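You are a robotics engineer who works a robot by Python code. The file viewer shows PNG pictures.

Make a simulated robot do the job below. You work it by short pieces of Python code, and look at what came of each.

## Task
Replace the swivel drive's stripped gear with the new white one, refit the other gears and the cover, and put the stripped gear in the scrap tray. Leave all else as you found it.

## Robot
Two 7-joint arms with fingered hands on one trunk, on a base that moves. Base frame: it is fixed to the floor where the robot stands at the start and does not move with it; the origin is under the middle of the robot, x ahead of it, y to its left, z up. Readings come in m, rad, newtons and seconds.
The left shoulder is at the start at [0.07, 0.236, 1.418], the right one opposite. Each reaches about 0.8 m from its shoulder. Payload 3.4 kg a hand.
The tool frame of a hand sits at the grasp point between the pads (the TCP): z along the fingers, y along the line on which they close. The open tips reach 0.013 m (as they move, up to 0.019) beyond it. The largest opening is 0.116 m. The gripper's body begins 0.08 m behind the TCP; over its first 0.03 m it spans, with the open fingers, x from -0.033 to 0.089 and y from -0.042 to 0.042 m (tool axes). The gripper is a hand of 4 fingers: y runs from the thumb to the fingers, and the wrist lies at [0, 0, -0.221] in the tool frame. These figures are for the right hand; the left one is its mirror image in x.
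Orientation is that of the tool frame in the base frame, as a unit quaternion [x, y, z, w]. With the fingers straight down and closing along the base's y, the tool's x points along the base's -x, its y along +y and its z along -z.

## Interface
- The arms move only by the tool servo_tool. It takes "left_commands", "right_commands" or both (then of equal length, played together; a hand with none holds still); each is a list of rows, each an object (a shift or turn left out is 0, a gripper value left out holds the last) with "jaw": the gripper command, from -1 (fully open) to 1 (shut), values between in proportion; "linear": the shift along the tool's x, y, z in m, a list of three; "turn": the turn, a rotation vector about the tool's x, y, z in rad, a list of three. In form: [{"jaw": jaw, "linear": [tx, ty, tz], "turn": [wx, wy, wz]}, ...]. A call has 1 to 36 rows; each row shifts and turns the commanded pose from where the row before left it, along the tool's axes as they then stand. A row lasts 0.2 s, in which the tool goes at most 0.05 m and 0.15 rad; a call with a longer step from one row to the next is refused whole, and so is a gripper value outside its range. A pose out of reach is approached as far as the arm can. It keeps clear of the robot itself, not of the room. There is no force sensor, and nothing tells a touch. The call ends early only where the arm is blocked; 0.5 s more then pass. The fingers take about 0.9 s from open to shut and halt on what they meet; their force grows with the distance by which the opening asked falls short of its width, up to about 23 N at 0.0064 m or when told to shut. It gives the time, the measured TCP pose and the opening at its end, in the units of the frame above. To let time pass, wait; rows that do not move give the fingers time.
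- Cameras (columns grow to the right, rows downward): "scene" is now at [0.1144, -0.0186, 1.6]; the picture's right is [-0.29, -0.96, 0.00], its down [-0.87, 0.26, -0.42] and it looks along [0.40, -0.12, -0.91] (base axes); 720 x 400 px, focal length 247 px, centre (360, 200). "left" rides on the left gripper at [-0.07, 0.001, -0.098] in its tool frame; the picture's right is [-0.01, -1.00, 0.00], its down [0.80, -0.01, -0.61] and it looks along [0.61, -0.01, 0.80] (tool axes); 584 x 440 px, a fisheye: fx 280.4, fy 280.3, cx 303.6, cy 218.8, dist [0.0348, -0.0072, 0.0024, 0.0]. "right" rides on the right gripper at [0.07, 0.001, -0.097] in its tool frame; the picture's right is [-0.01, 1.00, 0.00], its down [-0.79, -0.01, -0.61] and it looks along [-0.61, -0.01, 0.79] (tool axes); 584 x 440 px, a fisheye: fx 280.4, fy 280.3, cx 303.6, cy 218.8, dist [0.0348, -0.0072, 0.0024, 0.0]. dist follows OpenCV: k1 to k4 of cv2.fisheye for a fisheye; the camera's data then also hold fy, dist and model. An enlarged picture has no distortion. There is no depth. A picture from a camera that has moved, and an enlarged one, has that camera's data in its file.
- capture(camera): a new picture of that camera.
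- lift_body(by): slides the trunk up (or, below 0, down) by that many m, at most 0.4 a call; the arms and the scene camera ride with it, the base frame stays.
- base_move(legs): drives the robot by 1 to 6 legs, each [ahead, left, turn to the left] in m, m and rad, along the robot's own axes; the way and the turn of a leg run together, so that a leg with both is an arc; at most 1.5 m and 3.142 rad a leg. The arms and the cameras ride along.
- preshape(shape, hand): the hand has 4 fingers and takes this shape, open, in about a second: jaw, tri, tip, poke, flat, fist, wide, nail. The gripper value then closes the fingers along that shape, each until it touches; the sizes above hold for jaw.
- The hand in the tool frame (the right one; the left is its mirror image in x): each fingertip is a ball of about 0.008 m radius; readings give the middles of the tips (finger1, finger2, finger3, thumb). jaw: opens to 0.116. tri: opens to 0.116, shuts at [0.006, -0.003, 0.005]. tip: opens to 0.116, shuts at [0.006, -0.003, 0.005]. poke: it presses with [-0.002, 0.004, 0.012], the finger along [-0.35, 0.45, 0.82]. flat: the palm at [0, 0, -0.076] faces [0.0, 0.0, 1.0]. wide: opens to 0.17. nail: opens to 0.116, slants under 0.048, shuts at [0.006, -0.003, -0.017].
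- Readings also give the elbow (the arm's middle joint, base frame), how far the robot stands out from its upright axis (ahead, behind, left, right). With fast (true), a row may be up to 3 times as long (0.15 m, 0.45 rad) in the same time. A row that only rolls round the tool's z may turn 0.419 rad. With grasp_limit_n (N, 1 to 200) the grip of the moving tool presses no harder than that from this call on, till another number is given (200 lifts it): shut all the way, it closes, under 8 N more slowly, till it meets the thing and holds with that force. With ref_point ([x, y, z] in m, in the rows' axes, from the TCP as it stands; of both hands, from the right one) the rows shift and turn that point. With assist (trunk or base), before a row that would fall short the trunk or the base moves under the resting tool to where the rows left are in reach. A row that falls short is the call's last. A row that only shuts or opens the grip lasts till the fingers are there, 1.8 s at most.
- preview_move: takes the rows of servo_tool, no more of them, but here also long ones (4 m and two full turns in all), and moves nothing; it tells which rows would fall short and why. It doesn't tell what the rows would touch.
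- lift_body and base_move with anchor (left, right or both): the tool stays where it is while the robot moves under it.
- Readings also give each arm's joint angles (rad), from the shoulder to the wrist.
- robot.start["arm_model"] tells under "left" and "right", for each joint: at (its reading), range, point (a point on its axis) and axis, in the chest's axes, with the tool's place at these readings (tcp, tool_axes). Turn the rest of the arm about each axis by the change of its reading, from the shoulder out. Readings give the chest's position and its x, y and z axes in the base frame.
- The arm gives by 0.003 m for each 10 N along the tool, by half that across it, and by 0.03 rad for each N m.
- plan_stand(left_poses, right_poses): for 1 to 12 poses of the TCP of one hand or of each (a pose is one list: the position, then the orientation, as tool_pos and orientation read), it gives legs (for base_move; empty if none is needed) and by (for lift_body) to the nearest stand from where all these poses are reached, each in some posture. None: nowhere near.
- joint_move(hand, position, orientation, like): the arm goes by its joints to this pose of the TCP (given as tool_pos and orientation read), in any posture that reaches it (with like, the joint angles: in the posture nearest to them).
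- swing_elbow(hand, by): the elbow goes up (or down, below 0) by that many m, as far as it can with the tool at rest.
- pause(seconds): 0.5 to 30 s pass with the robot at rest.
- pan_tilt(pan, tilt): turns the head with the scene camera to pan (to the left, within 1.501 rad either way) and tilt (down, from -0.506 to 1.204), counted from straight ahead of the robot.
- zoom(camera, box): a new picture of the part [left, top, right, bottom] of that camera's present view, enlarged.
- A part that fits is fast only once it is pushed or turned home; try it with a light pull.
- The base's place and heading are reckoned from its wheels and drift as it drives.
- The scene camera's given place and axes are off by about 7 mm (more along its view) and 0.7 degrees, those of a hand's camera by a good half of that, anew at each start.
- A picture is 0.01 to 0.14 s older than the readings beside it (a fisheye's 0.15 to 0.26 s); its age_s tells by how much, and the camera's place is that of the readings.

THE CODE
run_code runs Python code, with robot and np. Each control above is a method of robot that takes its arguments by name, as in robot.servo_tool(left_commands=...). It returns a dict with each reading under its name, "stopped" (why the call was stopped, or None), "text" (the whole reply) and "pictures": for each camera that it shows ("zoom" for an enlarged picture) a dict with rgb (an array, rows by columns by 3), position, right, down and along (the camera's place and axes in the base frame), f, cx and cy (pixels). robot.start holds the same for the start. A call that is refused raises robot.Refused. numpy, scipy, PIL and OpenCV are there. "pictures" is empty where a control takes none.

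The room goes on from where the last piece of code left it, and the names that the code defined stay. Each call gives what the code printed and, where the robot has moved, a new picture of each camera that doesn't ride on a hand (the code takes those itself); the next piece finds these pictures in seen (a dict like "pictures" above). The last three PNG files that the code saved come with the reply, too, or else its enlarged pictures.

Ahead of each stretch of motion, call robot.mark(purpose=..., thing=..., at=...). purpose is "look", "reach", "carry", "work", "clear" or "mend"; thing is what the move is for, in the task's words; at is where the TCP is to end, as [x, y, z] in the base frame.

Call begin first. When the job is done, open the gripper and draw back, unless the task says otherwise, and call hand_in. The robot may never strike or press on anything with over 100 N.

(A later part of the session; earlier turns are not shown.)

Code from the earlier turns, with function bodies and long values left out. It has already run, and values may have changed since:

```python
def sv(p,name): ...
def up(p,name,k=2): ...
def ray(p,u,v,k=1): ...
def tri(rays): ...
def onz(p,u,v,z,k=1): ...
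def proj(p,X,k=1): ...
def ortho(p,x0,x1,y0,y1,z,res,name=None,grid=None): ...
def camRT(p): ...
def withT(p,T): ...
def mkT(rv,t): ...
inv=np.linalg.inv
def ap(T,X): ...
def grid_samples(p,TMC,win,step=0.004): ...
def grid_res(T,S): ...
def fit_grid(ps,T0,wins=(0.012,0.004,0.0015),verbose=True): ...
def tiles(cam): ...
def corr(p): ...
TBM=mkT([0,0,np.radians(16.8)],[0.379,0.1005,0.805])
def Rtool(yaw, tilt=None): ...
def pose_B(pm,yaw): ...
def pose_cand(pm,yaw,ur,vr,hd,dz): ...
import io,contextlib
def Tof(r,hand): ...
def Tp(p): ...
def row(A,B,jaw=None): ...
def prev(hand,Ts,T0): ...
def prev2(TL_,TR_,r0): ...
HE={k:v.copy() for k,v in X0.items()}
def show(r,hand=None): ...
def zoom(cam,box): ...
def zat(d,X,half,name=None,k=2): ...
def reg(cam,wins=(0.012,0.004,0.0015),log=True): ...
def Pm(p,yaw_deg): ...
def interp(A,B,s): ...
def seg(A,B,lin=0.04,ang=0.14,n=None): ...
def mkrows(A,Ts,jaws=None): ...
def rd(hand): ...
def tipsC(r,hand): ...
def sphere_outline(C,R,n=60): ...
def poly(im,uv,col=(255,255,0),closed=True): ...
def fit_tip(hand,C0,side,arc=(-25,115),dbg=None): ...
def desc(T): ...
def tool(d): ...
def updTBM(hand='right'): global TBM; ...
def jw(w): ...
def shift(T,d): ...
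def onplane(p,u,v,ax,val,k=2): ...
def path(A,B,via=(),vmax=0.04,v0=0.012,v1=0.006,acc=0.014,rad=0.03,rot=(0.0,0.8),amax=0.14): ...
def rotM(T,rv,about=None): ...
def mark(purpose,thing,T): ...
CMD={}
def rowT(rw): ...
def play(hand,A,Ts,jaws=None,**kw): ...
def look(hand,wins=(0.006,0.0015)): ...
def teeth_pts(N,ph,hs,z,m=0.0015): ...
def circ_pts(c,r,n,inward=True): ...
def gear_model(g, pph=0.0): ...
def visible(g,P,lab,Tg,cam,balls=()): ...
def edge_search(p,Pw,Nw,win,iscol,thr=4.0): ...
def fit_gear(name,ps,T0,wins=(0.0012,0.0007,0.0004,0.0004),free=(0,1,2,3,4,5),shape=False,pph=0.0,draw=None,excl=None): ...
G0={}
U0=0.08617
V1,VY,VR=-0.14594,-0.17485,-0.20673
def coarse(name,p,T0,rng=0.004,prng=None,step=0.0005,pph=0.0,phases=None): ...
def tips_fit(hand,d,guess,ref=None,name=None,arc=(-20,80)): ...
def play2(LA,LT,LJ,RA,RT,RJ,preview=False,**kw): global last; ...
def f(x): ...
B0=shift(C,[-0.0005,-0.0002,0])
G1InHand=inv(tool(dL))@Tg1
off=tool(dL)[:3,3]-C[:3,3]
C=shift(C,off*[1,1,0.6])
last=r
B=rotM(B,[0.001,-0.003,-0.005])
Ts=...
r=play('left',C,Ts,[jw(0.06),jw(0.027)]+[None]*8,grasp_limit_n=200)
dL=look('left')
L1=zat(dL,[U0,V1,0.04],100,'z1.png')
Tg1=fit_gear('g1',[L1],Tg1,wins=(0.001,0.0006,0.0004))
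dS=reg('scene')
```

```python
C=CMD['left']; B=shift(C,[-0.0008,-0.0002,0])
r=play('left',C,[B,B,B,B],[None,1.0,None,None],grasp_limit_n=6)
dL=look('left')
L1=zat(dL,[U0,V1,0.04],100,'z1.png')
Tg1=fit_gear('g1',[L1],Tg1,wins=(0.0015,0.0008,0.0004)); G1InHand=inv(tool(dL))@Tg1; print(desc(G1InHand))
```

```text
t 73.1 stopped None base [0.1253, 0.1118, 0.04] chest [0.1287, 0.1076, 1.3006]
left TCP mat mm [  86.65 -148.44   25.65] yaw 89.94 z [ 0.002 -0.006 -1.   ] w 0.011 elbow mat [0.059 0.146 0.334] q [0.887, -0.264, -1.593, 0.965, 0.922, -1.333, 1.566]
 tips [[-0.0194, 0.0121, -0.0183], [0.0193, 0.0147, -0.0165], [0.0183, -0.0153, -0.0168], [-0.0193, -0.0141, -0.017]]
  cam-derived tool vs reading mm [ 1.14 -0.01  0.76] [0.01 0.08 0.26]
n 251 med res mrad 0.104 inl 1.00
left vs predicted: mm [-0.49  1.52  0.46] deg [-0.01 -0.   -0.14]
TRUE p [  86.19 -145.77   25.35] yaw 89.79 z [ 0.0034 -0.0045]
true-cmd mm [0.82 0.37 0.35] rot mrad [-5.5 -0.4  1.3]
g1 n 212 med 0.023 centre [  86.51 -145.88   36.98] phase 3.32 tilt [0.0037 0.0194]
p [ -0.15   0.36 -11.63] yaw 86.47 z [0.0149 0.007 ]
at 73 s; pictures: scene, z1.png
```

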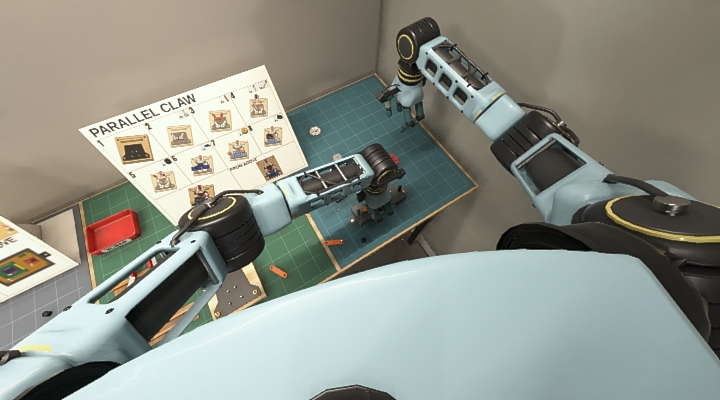

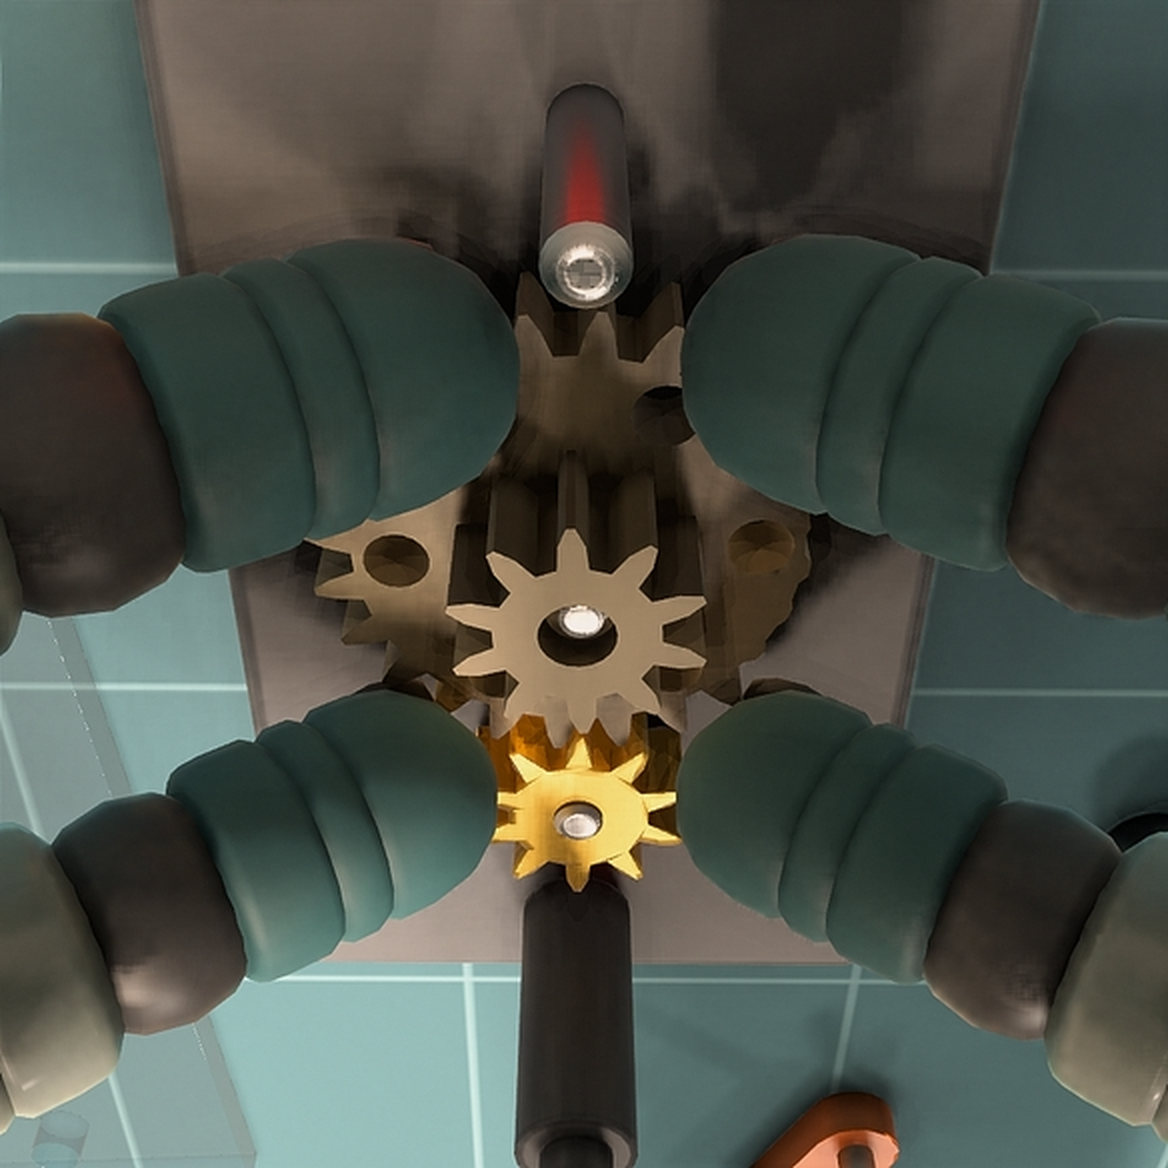

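```python
C=CMD['left']
mark('work','stripped gear',shift(C,[0,0,0.035]))
r=play('left',C,[shift(C,[0,0,0.002]),shift(C,[0,0,0.005]),shift(C,[0,0,0.005]),shift(C,[0,0,0.005])])
dL=look('left')
L1=zat(dL,[U0,V1,0.043],100,'z1.png')
for dz in (0,0.0025,0.005):
    Tx=fit_gear('g1',[L1],shift(Tg1,[0,0,dz]),wins=(0.0012,0.0008,0.0004)); print(desc(inv(tool(dL))@Tx))
```

```text
t 74.0 stopped None base [0.1254, 0.1119, 0.04] chest [0.129, 0.108, 1.3006]
left TCP mat mm [  85.77 -147.55   30.05] yaw 89.87 z [ 0.0008 -0.0044 -1.    ] w 0.0096 elbow mat [0.06  0.149 0.336] q [0.892, -0.264, -1.59, 0.977, 0.922, -1.347, 1.571]
 tips [[-0.0201, 0.009, -0.0207], [0.0193, 0.0147, -0.0165], [0.0183, -0.0153, -0.0168], [-0.0191, -0.0106, -0.0185]]
  cam-derived tool vs reading mm [-0.94  0.79  1.39] [-0.05 -0.03  0.08]
n 230 med res mrad 0.499 inl 0.77
left vs predicted: mm [-0.72  1.84  1.15] deg [-0.06  0.07 -0.19]
TRUE p [  85.72 -146.55   29.88] yaw 89.98 z [ 0.0026 -0.0038]
true-cmd mm [ 0.35 -0.41 -0.12] rot mrad [-4.8  0.5  4.7]
g1 n 154 med 0.025 centre [  86.09 -145.85   36.93] phase 0.09 tilt [-0.0008  0.0039]
p [ 0.67  0.39 -7.05] yaw 89.89 z [0.     0.0018]
g1 n 41 med 0.076 centre [  86.47 -149.05   43.84] phase 2.46 tilt [0.0419 0.0353]
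p [ -2.55   0.79 -13.95] yaw 87.51 z [0.0315 0.0444]
g1 n 40 med 0.080 centre [  86.73 -148.23   44.89] phase 4.34 tilt [-0.0166 -0.0075]
p [ -1.74   1.05 -14.99] yaw 85.65 z [-0.0114 -0.014 ]
at 75 s; pictures: scene, z1.png
```

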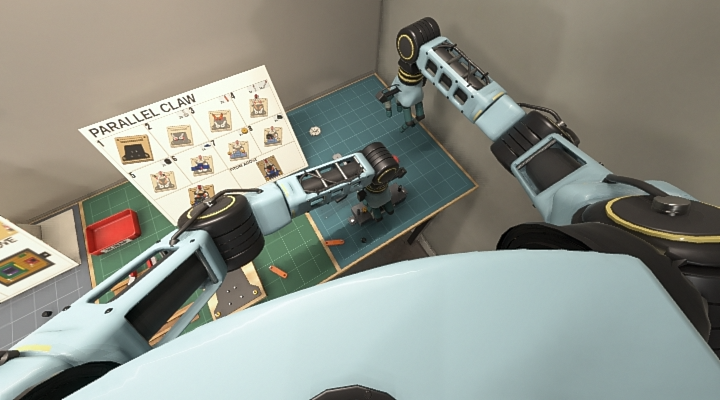

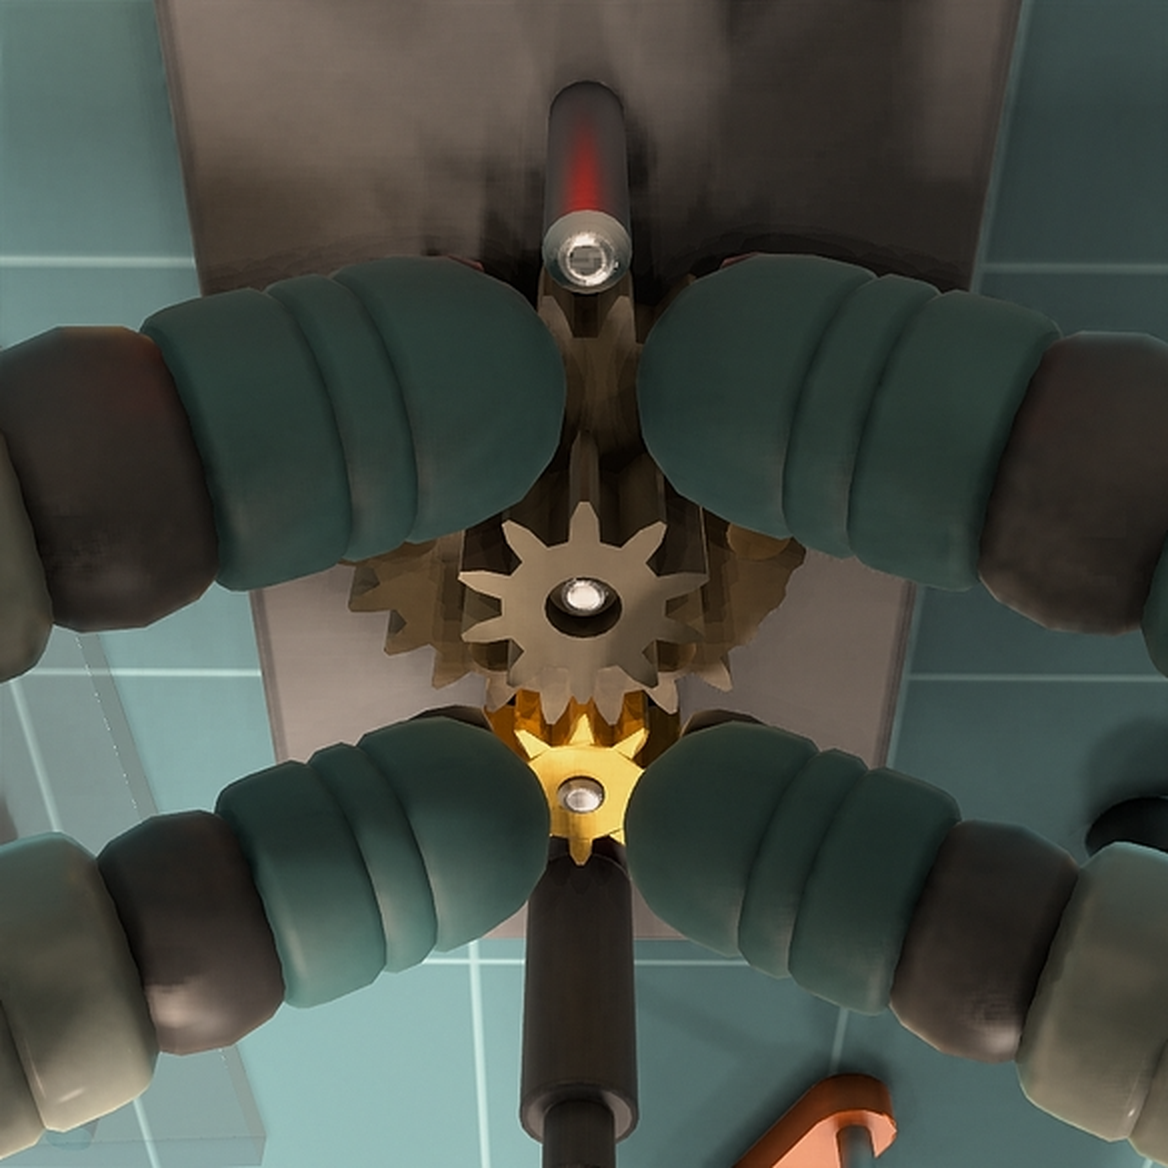

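```python
C=CMD['left']; B=shift(C,[0,-0.0188,-0.0052])
mark('mend','stripped gear',B)
M=shift(B,[0,0.002,0.004])
r=play('left',C,[C,interp(C,M,0.5),M,B,B,B,B],[jw(0.033)]+[None]*6,grasp_limit_n=5)
dL=look('left')
L1=zat(dL,[U0,V1-0.008,0.04],100,'z1.png')
Tg1=fit_gear('g1',[L1],mkT([0,0,0],[U0,V1,0.0368]),wins=(0.001,0.0006,0.0004)); print(desc(inv(tool(dL))@Tg1))
```

```text
t 76.1 stopped None base [0.1253, 0.1118, 0.04] chest [0.1291, 0.1076, 1.3006]
left TCP mat mm [  86.27 -155.32   30.45] yaw 89.87 z [ 0.0008 -0.0044 -1.    ] w 0.0323 elbow mat [0.057 0.142 0.34 ] q [0.89, -0.293, -1.587, 0.93, 0.925, -1.34, 1.555]
 tips [[-0.0194, 0.0242, -0.0171], [0.0192, 0.0246, -0.0165], [0.0192, -0.0238, -0.0168], [-0.0187, -0.0234, -0.0171]]
  cam-derived tool vs reading mm [0.59 0.9  2.32] [-0.03  0.1   0.05]
n 193 med res mrad 0.125 inl 0.99
left vs predicted: mm [-0.81  4.02  1.66] deg [-0.04  0.02  0.  ]
TRUE p [  86.31 -150.65   29.83] yaw 89.84 z [ 0.0009 -0.0019]
true-cmd mm [ 0.94 14.29  5.03] rot mrad [-2.9  2.1  2.1]
g1 n 394 med 0.028 centre [  86.28 -146.01   36.84] phase -0.02 tilt [0.0021 0.0019]
p [ 4.62 -0.04 -7.01] yaw 89.86 z [0.    0.003]
at 76 s; pictures: scene, z1.png
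```

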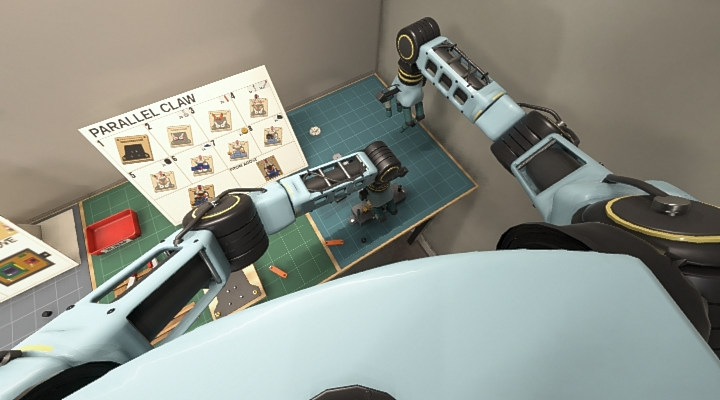

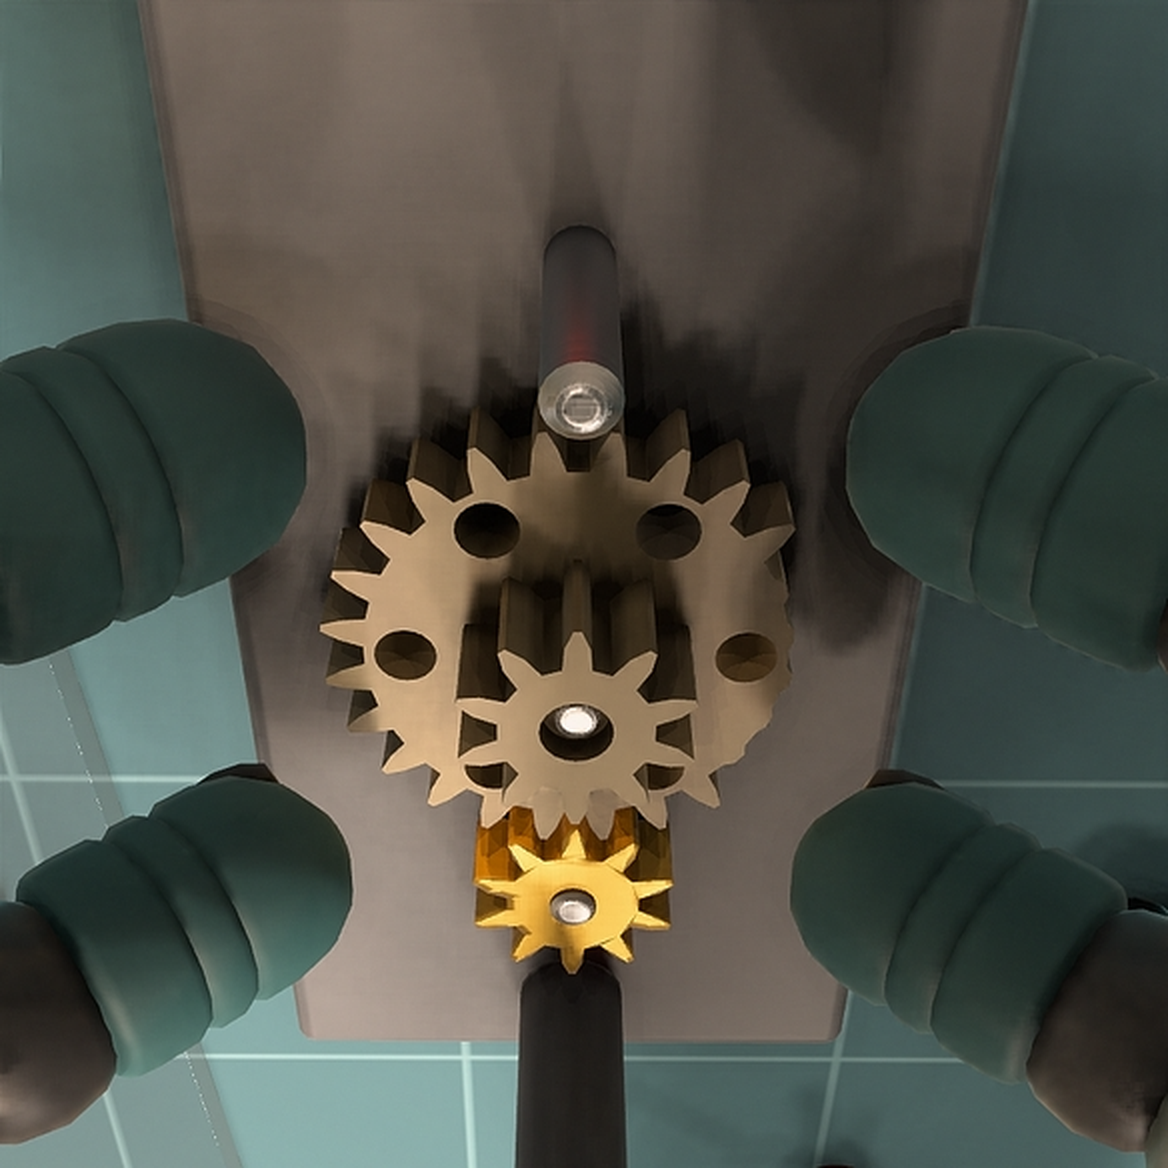

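```python
print(last['text'][:600]); print(last['text'][-400:])
```

```text
t: 76.1
left_tool_pos: [0.5002, -0.0245, 0.834]
left_orientation: [0.598, 0.801, -0.001, 0.002]
left_grip_width: 0.0323
left_shape: nail
left_fingertips: [[-0.0194, 0.0242, -0.0171], [0.0192, 0.0246, -0.0165], [0.0192, -0.0238, -0.0168], [-0.0187, -0.0234, -0.0171]]
left_joint angles: [0.89, -0.293, -1.587, 0.93, 0.925, -1.34, 1.555]
left_elbow: [0.3868, 0.2519, 1.1439]
left hand out of reach, approached as far as the arm can: row 2 (row 2: the arm would meet the robot's body; short by 0.003 m and 0.0 rad)
right_tool_pos: [0.6943, -0.1536, 0.9433]
right_orientation: [0.598, 0.802, 0.001, 0.001
 0.098]
right_elbow: [0.3997, -0.2483, 1.1549]
left joints allow a turn about the tool's z of: [4.538, 0.0]
trunk travel left (down, up): [-0.81, 0.13]
robot x, y, heading: [0.1253, 0.1118, 0.04]
stands out: [0.628, 0.263, 0.299, 0.444]
chest position: [0.1291, 0.1076, 1.3006]
chest axes: [[0.9993, 0.0373, -0.0029], [-0.0373, 0.9993, 0.0017], [0.0029, -0.0016, 1.0]]
head pan, tilt: [-0.291, 1.138]
at 76 s; pictures: none, as the robot has not moved
```

```python
r=robot.lift_body(by=-0.065,anchor='both'); last=r; show(r)
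dL=look('left'); T=tool(dL); CMD['left']=T.copy()
B=Pm([U0,V1-0.0189,0.0248],90); M=shift(B,[0,0.002,0.004])
Ts=[interp(T,M,0.5),M,B,B,B,B]
pv=robot.preview_move(left_commands=mkrows(T,Ts))['text']; print(pv[:200])
if pv.startswith('every'):
    r=play('left',T,Ts)
    dL=look('left')
    L1=zat(dL,[U0,V1-0.008,0.04],100,'z1.png')
    Tg1=fit_gear('g1',[L1],mkT([0,0,0],[U0,V1,0.0368]),wins=(0.001,0.0006,0.0004)); print(desc(inv(tool(dL))@Tg1))
```

```text
t 77.7 stopped None base [0.1254, 0.1118, 0.04] chest [0.1282, 0.1094, 1.2405]
left TCP mat mm [  86.17 -154.24   31.45] yaw 89.87 z [ 0.0008 -0.0044 -1.    ] w 0.0323 elbow mat [0.081 0.152 0.296] q [0.988, -0.227, -1.539, 1.147, 0.979, -1.48, 1.641]
right TCP mat mm [ 234.78 -335.18  140.65] yaw 89.94 z [ 0.0028 -0.0004 -1.    ] w 0.0474 elbow mat [-0.067 -0.349  0.308] q [0.897, 0.595, -0.679, 1.316, 0.902, -1.813, 0.131]
  cam-derived tool vs reading mm [0.1  1.27 2.21] [-0.03 -0.04 -0.02]
n 191 med res mrad 0.153 inl 0.99
left vs predicted: mm [-1.41  2.33  0.91] deg [-0.01 -0.16 -0.05]
TRUE p [  86.36 -151.81   30.17] yaw 89.83 z [ 0.004 -0.005]
true-cmd mm [ 0.99 13.13  5.37] rot mrad [-6.  -1.   2.1]
every row is in reach
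left fingertips at the last pose, as now bent (base frame): [[0.532, -0.048, 0.845], [0.522, -0.011, 0.846], [0.475, -0.025, 0.846], [0.486, -0.061, 0.846]]
t 78.9 stopped None base [0.1253, 0.1118, 0.04] chest [0.128, 0.1093, 1.2405]
left TCP mat mm [  85.87 -167.83   24.35] yaw 89.87 z [-0.0016 -0.0012 -1.    ] w 0.0323 elbow mat [0.069 0.136 0.298] q [0.981, -0.298, -1.538, 1.028, 0.977, -1.456, 1.602]
 tips [[-0.0194, 0.0242, -0.0171], [0.0192, 0.0246, -0.0165], [0.0192, -0.0238, -0.0168], [-0.0187, -0.0234, -0.0171]]
  cam-derived tool vs reading mm [0.14 0.04 0.87] [-0.04  0.04  0.02]
n 211 med res mrad 0.086 inl 0.97
left vs predicted: mm [-0.57  2.35  1.47] deg [-0.06 -0.1   0.01]
TRUE p [  85.53 -165.24   25.  ] yaw 89.78 z [0.0003 0.0005]
true-cmd mm [-0.64 -0.4   0.2 ] rot mrad [ 0.5 -0.3 -3.8]
g1 n 248 med 0.027 centre [  86.23 -146.04   36.95] phase -0.05 tilt [0.0025 0.0017]
p [ 19.21   0.63 -11.93] yaw 89.84 z [0.0022 0.0028]
at 79 s; pictures: scene, z1.png
```

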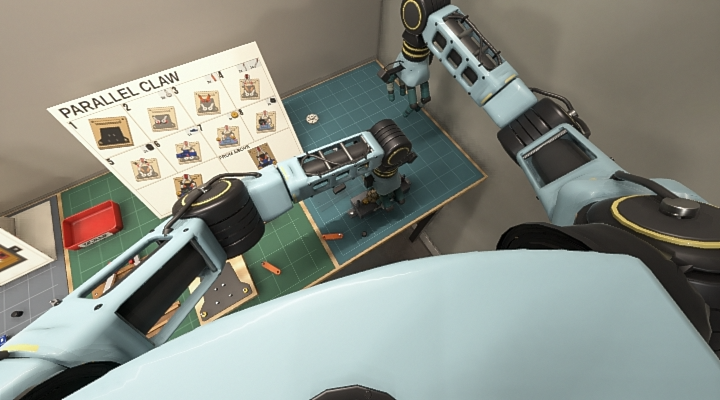

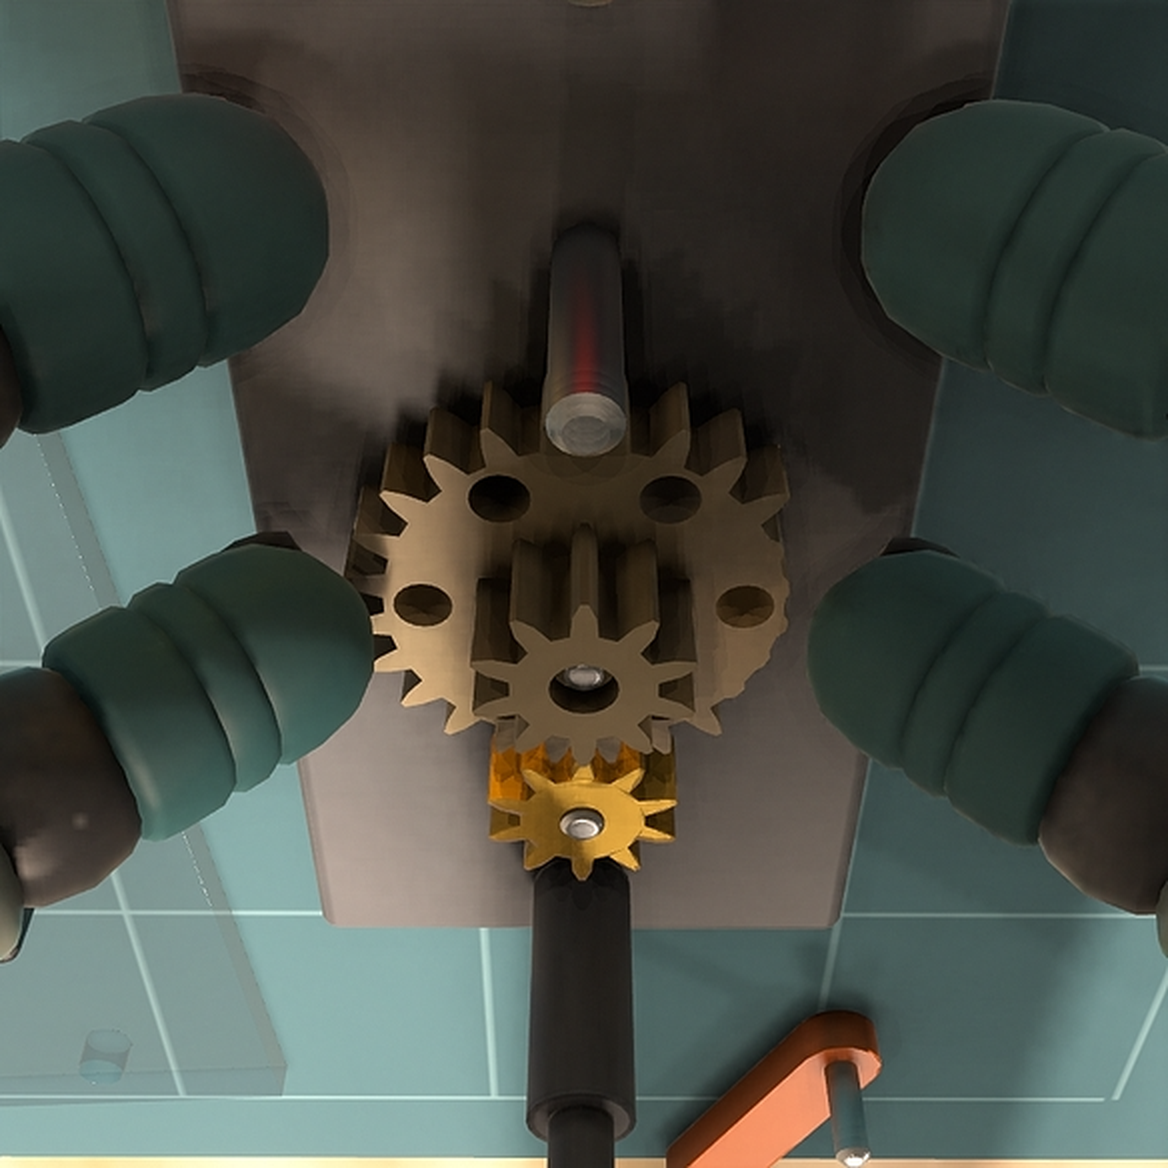

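```python
C=CMD['left']; B=shift(C,[0.0017,0.0002,0.0004])
r=play('left',C,[B,B,B,B,B],[None,None,1.0,None,None],grasp_limit_n=5)
dL=look('left')
L1=zat(dL,[U0,V1-0.003,0.04],80,'z1.png')
Tg1=fit_gear('g1',[L1],Tg1,wins=(0.0015,0.0008,0.0004)); G1InHand=inv(tool(dL))@Tg1; print(desc(G1InHand))
```

```text
t 84.8 stopped None base [0.1253, 0.1118, 0.04] chest [0.1279, 0.1094, 1.2405]
left TCP mat mm [  86.85 -166.97   25.75] yaw 89.78 z [ 0.0012 -0.0016 -1.    ] w 0.0051 elbow mat [0.067 0.137 0.3  ] q [0.983, -0.297, -1.538, 1.028, 0.979, -1.457, 1.599]
 tips [[-0.019, 0.0061, -0.0178], [0.0192, 0.02, -0.0163], [0.0195, -0.0191, -0.0182], [-0.0195, -0.0045, -0.0179]]
  cam-derived tool vs reading mm [0.28 1.62 1.21] [-0.02  0.12 -0.01]
n 265 med res mrad 0.115 inl 0.99
left vs predicted: mm [-1.21  2.29  0.25] deg [-0.04  0.02  0.02]
TRUE p [  87.22 -164.34   24.84] yaw 89.78 z [0.0011 0.0012]
true-cmd mm [-0.65  0.3  -0.36] rot mrad [ 1.2 -1.1 -3.8]
g1 n 134 med 0.021 centre [  86.   -145.79   36.87] phase -2.06 tilt [ 0.0115 -0.0001]
p [ 18.56  -1.28 -12.01] yaw 91.84 z [0.0011 0.0126]
at 85 s; pictures: scene, z1.png
```

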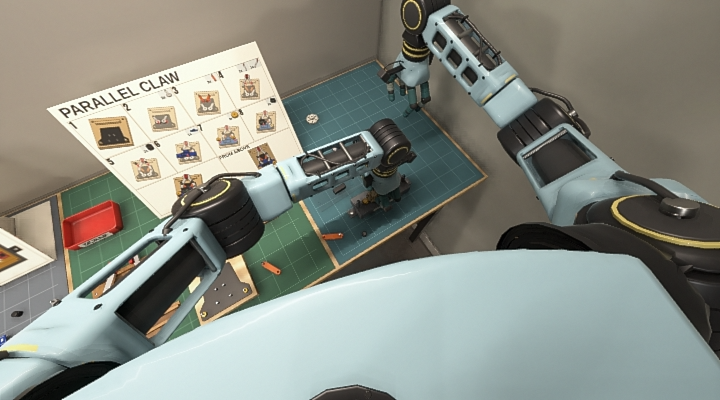

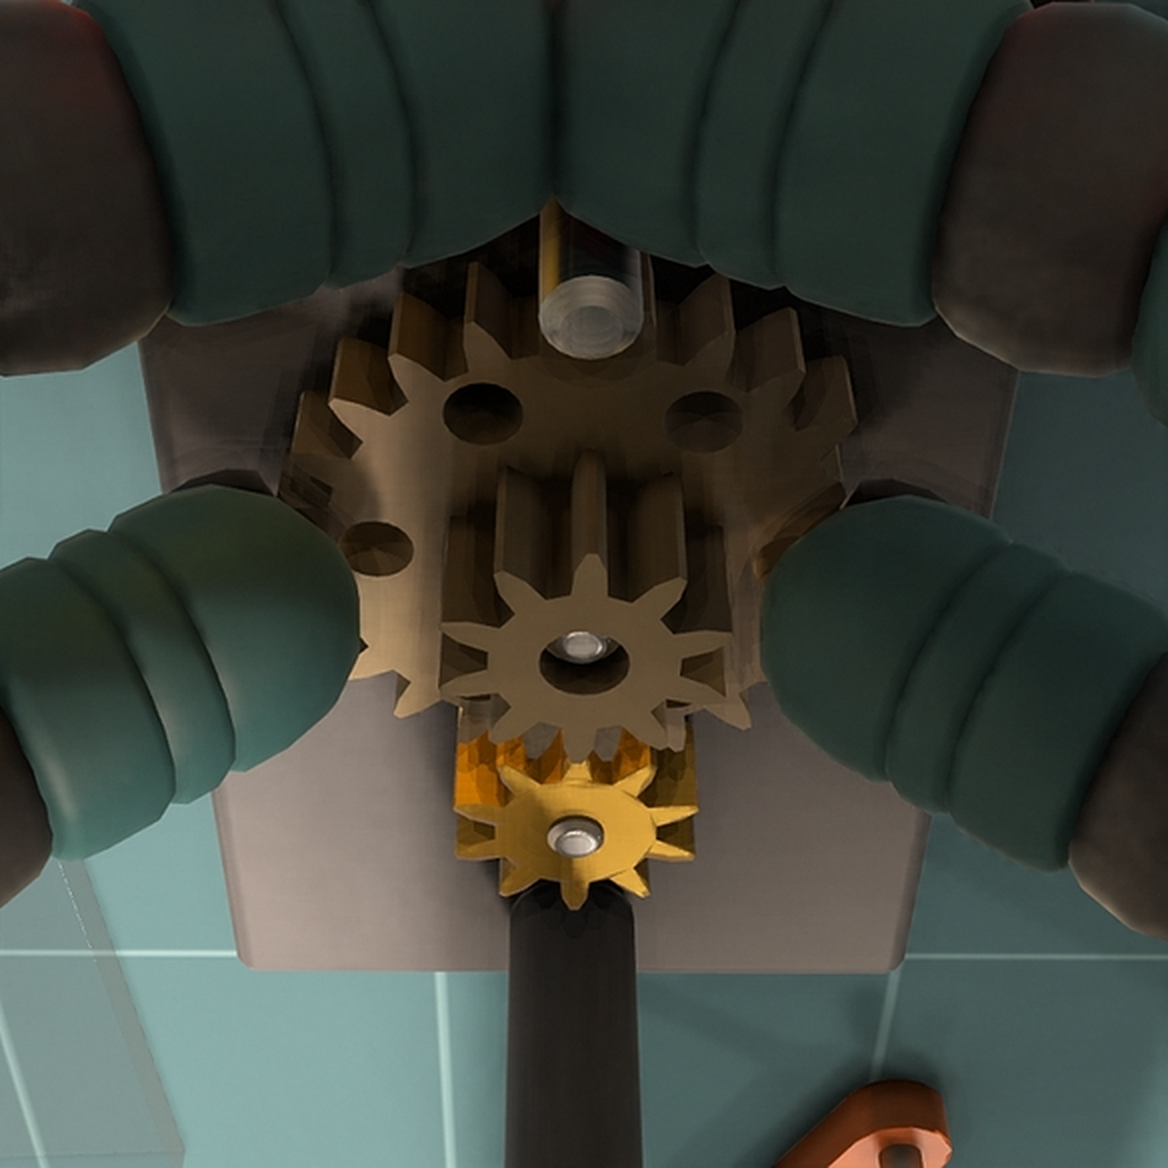

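```python
C=CMD['left']
mark('work','stripped gear',shift(C,[0,0,0.035]))
r=play('left',C,[shift(C,[0,0,0.002]),shift(C,[0,0,0.005]),shift(C,[0,0,0.005]),shift(C,[0,0,0.005])])
dL=look('left')
L1=zat(dL,[U0,V1-0.003,0.043],80,'z1.png')
for dz in (0,0.0025,0.005):
    Tx=fit_gear('g1',[L1],shift(Tg1,[0,0,dz]),wins=(0.0012,0.0008,0.0004)); print(desc(inv(tool(dL))@Tx))
```

```text
t 85.7 stopped None base [0.1253, 0.1118, 0.04] chest [0.128, 0.1092, 1.2405]
left TCP mat mm [  87.6  -167.61   30.95] yaw 89.87 z [ 0.0012 -0.0016 -1.    ] w 0.0048 elbow mat [0.072 0.138 0.298] q [0.988, -0.291, -1.531, 1.042, 0.981, -1.468, 1.604]
 tips [[-0.019, 0.0061, -0.0178], [0.0192, 0.02, -0.0163], [0.0187, -0.0202, -0.0166], [-0.0195, -0.0045, -0.0179]]
  cam-derived tool vs reading mm [0.88 0.71 3.38] [0.15 0.05 0.09]
n 262 med res mrad 0.095 inl 0.99
left vs predicted: mm [-0.91  2.23  0.88] deg [-0.03 -0.07 -0.1 ]
TRUE p [  87.57 -164.47   28.48] yaw 89.82 z [ 0.0007 -0.0001]
true-cmd mm [-0.3   0.17 -1.72] rot mrad [-0.1 -0.7 -3.1]
g1 n 28 med 0.062 centre [  86.16 -144.12   34.64] phase -1.45 tilt [ 0.0119 -0.0223]
p [20.34 -1.47 -6.16] yaw 91.27 z [-0.0224  0.0127]
g1 n 181 med 0.023 centre [  86.14 -145.8    39.91] phase -2.16 tilt [ 0.0077 -0.0192]
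p [ 18.66  -1.47 -11.44] yaw 91.98 z [-0.0193  0.0085]
g1 n 35 med 0.057 centre [  86.33 -148.92   44.56] phase -1.12 tilt [-0.0111 -0.0873]
p [ 15.54  -1.28 -16.09] yaw 90.94 z [-0.0874 -0.0101]
at 86 s; pictures: scene, z1.png
```

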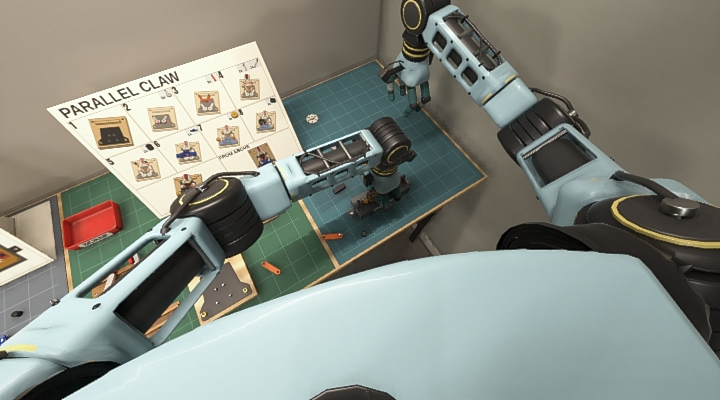

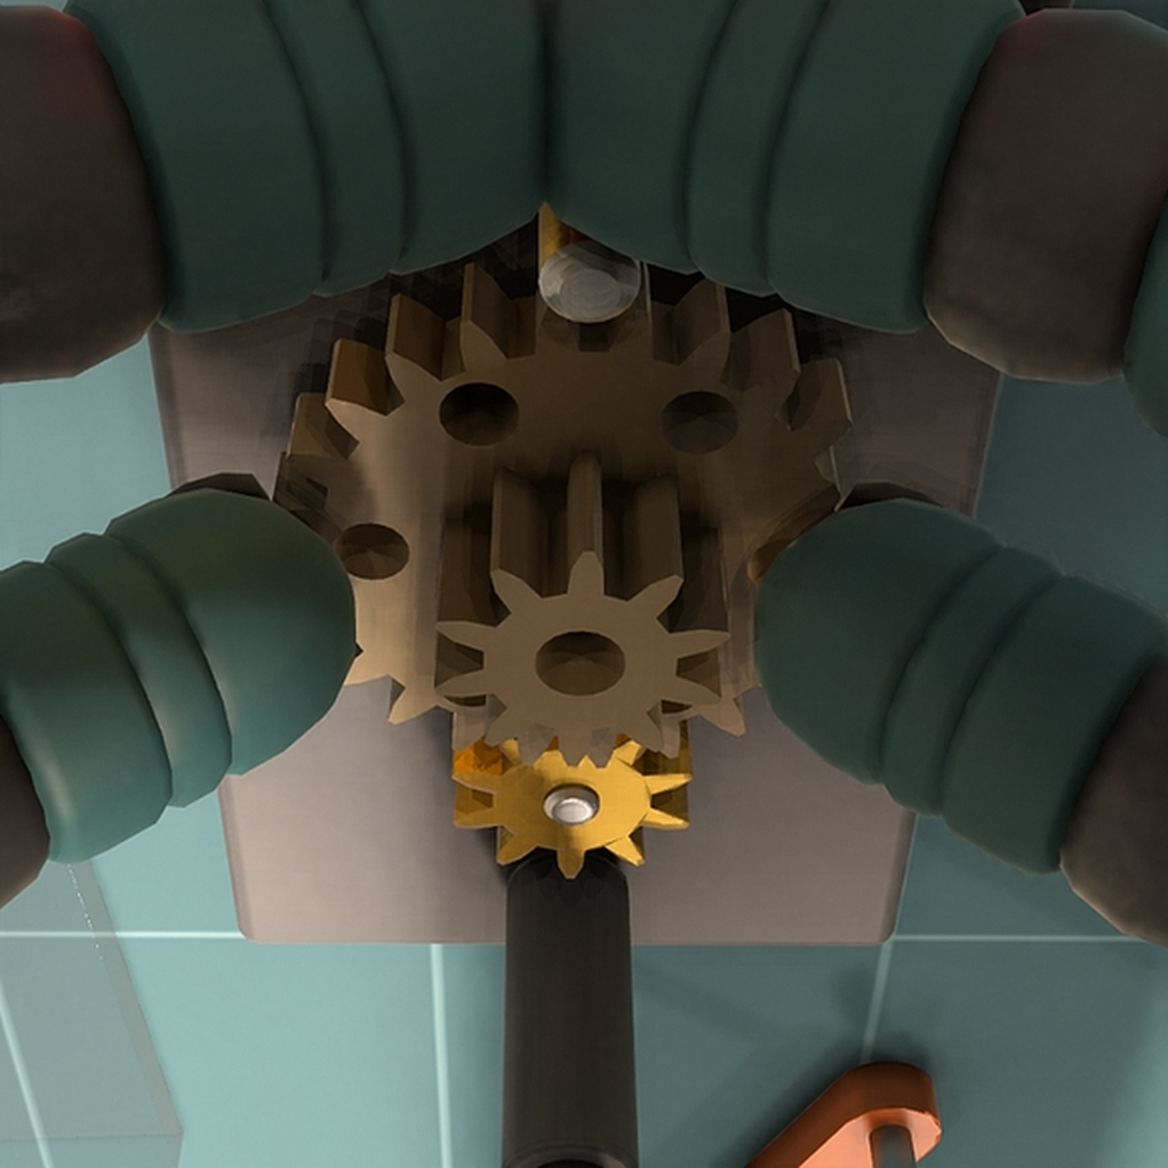

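```python
def track(name,d,Tin,half=80,png='z1.png',dzs=(0,0.001,-0.001),off=(0,0,0),**kw):
    Tg=tool(d)@Tin; p=zat(d,Tg[:3,3]+np.array(off),half,png); best=None
    for dz in dzs:
        buf=io.StringIO()
        with contextlib.redirect_stdout(buf): T=fit_gear(name,[p],shift(Tg,[0,0,-dz]),wins=(0.0012,0.0007,0.0004,0.0004),**kw)
        n=int(buf.getvalue().split()[2])
        if best is None or n>best[0]: best=(n,T,buf.getvalue())
    print(best[2].strip()); Tin=inv(tool(d))@best[1]; print('in hand',desc(Tin)); return best[1],Tin,p
G1InHand=inv(tool(dL))@fit_gear('g1',[L1],shift(Tg1,[0,0,0.003]),wins=(0.0012,0.0008,0.0004))
C=CMD['left']
r=play('left',C,[shift(C,[0,0,0.003]),shift(C,[0,0,0.0065]),shift(C,[0,0,0.0065]),shift(C,[0,0,0.0065])])
dL=look('left')
Tg1,G1InHand,L1=track('g1',dL,G1InHand,dzs=(0,0.001,0.002))
```

```text
g1 n 180 med 0.023 centre [  86.14 -145.8    39.92] phase -2.15 tilt [ 0.0079 -0.0192]
t 86.6 stopped None base [0.1253, 0.1118, 0.04] chest [0.128, 0.1093, 1.2405]
left TCP mat mm [  87.32 -167.84   36.55] yaw 89.87 z [ 0.0012 -0.0016 -1.    ] w 0.0047 elbow mat [0.073 0.135 0.298] q [0.997, -0.286, -1.52, 1.059, 0.984, -1.482, 1.609]
 tips [[-0.019, 0.0061, -0.0178], [0.0192, 0.02, -0.0163], [0.0187, -0.0202, -0.0166], [-0.0195, -0.0045, -0.0179]]
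  cam-derived tool vs reading mm [1.4  1.38 1.73] [0.03 0.02 0.07]
n 256 med res mrad 0.116 inl 0.99
left vs predicted: mm [-0.81  1.77 -0.01] deg [-0.05  0.01 -0.01]
TRUE p [  87.88 -164.6    34.86] yaw 89.82 z [ 0.0006 -0.0005]
true-cmd mm [ 0.01  0.04 -1.84] rot mrad [-0.5 -0.6 -3.2]
g1 n 160 med 0.027 centre [  86.39 -145.92   46.24] phase -2.08 tilt [ 0.0081 -0.0217]
in hand p [ 18.67  -1.54 -11.39] yaw 91.90 z [-0.0221  0.0088]
at 87 s; pictures: scene, z1.png
```

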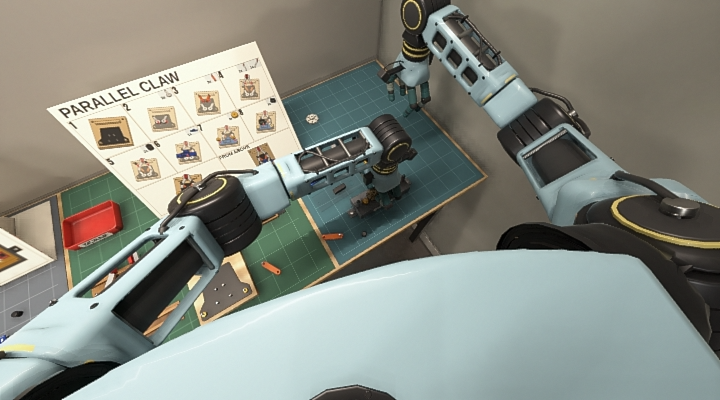

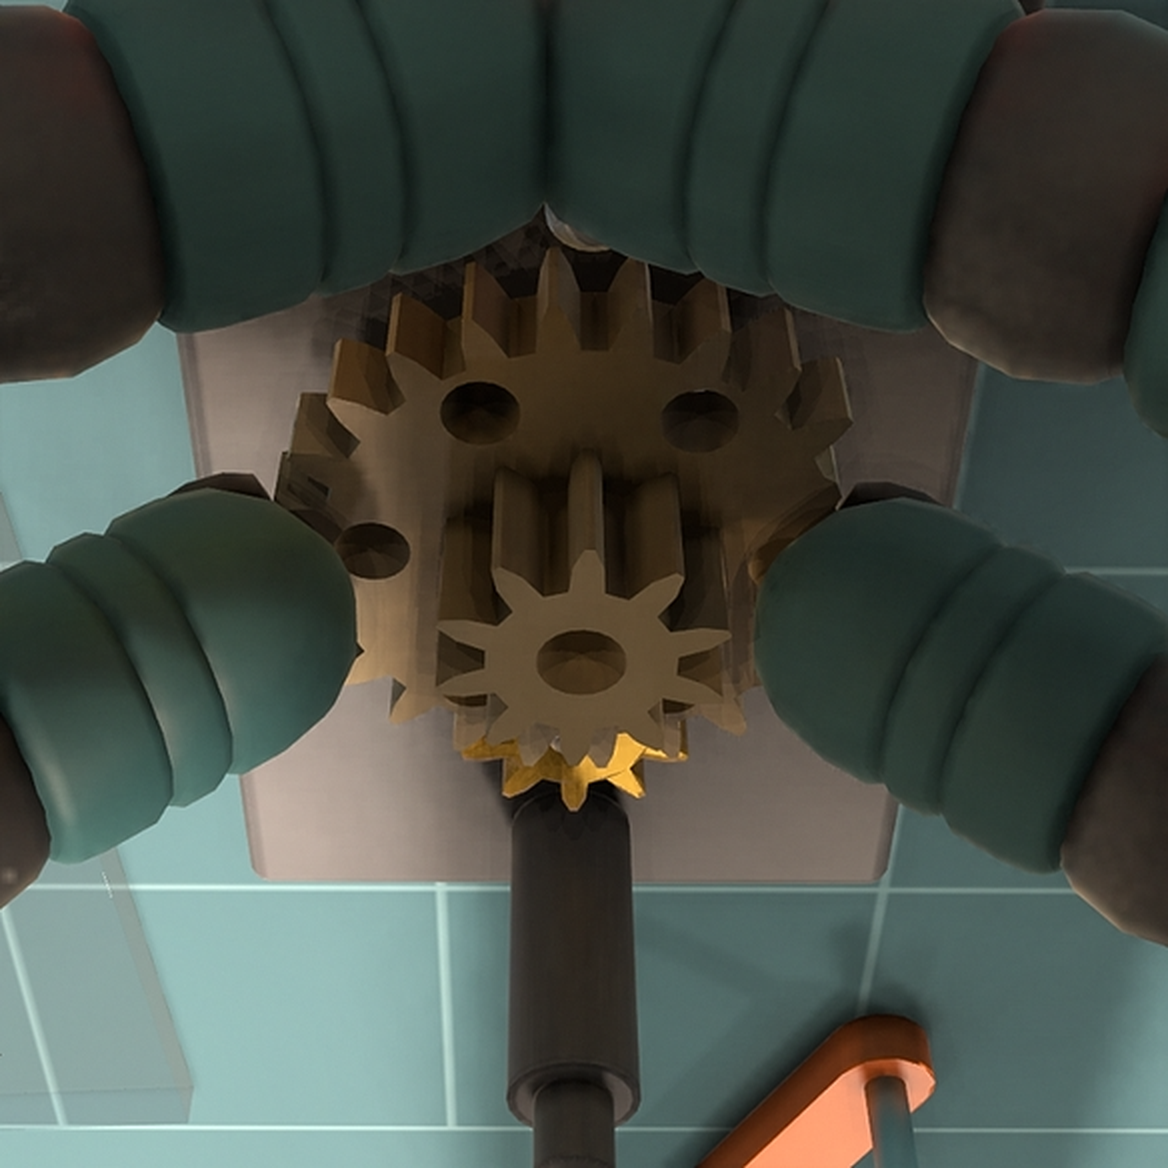

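```python
dS=reg('scene'); Wz=zat(dS,[0.434,-0.1365,0.01],9,'z1.png')
hs=[onz(Wz,*proj(Wz,[0.434,-0.1365,0.0069]),0.0069)]
T0=coarse('g1',Wz,mkT([0,0,0],[0.434,-0.1365,0.0069]),rng=0.0015,step=0.0005,phases=np.radians(np.arange(0,180,2)))
Tw=fit_gear('g1',[Wz],T0,free=(2,3,4),wins=(0.0008,0.0006,0.0005),draw='z1.png')
dR=reg('right',log=False); CMD['right']=tool(dR); print(desc(CMD['right']))
C=CMD['left']; LB=Pm([0.218,0.318,0.12],-14)
LT=path(C,LB,via=[[C[0,3],C[1,3],0.105]],vmax=0.04,v0=0.005,v1=0.012,acc=0.008,rad=0.035,rot=(0.12,1.0))
RB=Pm([0.225,-0.345,0.125],120.5); RT=seg(CMD['right'],RB,n=6)
print(len(LT)); print(np.array([t[:3,3] for t in LT[:8]])*1000)
print(play2(C,LT,[],CMD['right'],[CMD['right']]*5+RT,[],preview=True)[:300])
```

```text
n 1089 med res mrad 0.056 inl 1.00
scene vs predicted: mm [-0.05 -0.28  0.41] deg [-0.02 -0.02  0.01]
coarse 0.620 p [ 434.  -136.5    6.9] yaw 98.00 z [0. 0.]
g1 n 510 med 0.041 centre [ 434.13 -136.72    6.9 ] phase 97.91 tilt [0. 0.]
  cam-derived tool vs reading mm [2.04 0.93 0.17] [ 0.08 -0.05  0.18]
n 859 med res mrad 0.111 inl 1.00
right vs predicted: mm [-1.27 -1.37 -0.03] deg [ 0.    0.08 -0.05]
p [ 234.81 -334.47  140.25] yaw 89.84 z [ 0.002  -0.0013]
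19
[[  87.87   -164.64     41.5055]
 [  87.87   -164.64     53.9997]
 [  87.9102 -164.4908   74.1798]
 [  90.8125 -153.7264   98.8065]
 [  99.6774 -120.8474  106.361 ]
 [ 109.1089  -85.867   107.4482]
 [ 118.5403  -50.8867  108.5353]
 [ 127.9718  -15.9063  109.6225]]
every row is in reach
left fingertips at the last pose, as now bent (base frame): [[0.472, 0.456, 0.942], [0.511, 0.445, 0.941], [0.509, 0.485, 0.941], [0.472, 0.468, 0.942]]
right fingertips at the last pose, as now bent (base frame): [[0.695, -0.13, 0.924], [0.723, -0.156, 0.925], [0.68, -0.203, 0
at 87 s; pictures: scene, z1.png
```

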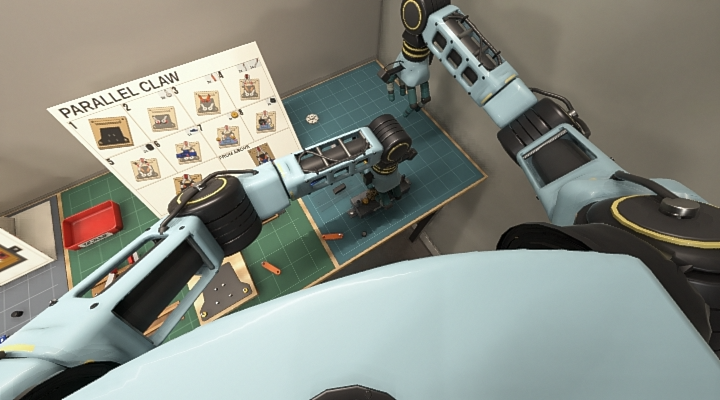

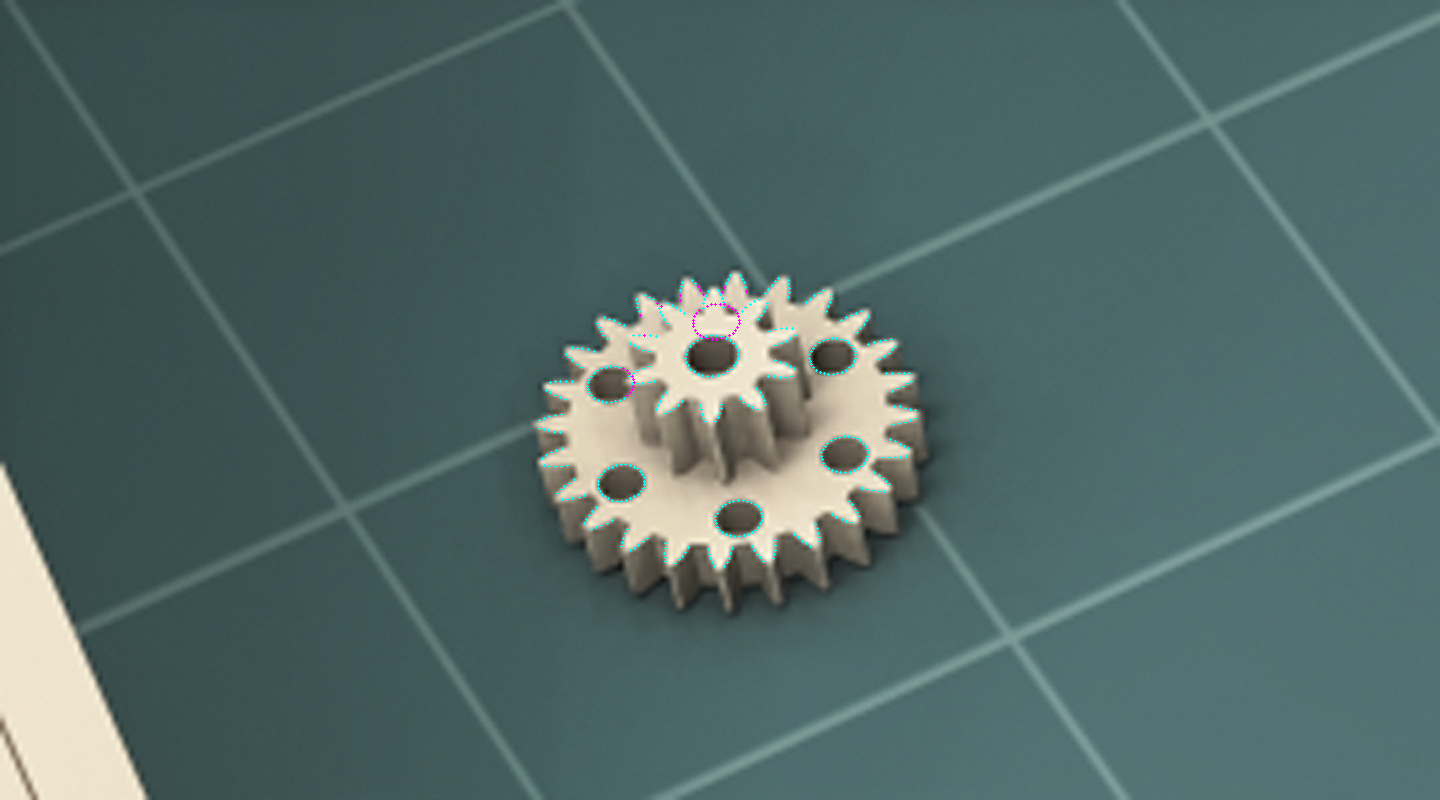

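```python
RB=Pm([0.225,-0.345,0.125],128.5); RT=seg(CMD['right'],RB,n=7)
robot.mark(purpose='carry',thing='stripped gear',at=[round(float(x),3) for x in ap(TBM,[0.395,0.515,0.015])])
r=play2(C,LT,[],CMD['right'],[CMD['right']]*6+RT,[])
print(r['left_fingertips'])
pl=robot.capture(camera='left')['pictures']['left']; sv(pl,'z2.png')
dL=dict(hand='left',p=pl,TC=CMD['left']@HE['left'])
Tg1,G1InHand,L1=track('g1',dL,G1InHand,dzs=(0,0.001))
dS=reg('scene'); Dz=zat(dS,[U0,-0.165,0.04],20,'z3.png')
```

```text
t 91.7 stopped None base [0.1253, 0.1118, 0.04] chest [0.1275, 0.1117, 1.2392]
left TCP mat mm [217.71 315.88 121.15] yaw -13.78 z [-0.0082  0.0002 -1.    ] w 0.0047 elbow mat [0.017 0.541 0.411] q [1.107, 1.442, -1.389, 2.107, 1.379, -1.365, -0.88]
right TCP mat mm [ 222.98 -345.33  123.65] yaw 128.55 z [-0.0066  0.0045 -1.    ] w 0.0474 elbow mat [-0.079 -0.36   0.31 ] q [0.897, 0.667, -0.754, 1.319, 0.981, -1.749, -0.543]
[[-0.019, 0.0061, -0.0178], [0.0195, 0.0187, -0.0164], [0.0187, -0.0202, -0.0166], [-0.0195, -0.0045, -0.0179]]
g1 n 211 med 0.021 centre [236.35 315.01 131.26] phase -105.51 tilt [-0.0866  0.0155]
in hand p [ 18.53  -1.54 -11.26] yaw 91.51 z [-0.0878  0.0059]
n 1559 med res mrad 0.067 inl 1.00
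scene vs predicted: mm [-0.12 -0.02  0.16] deg [-0.   -0.01  0.01]
at 92 s; pictures: scene, z2.png, z1.png, z3.png
```

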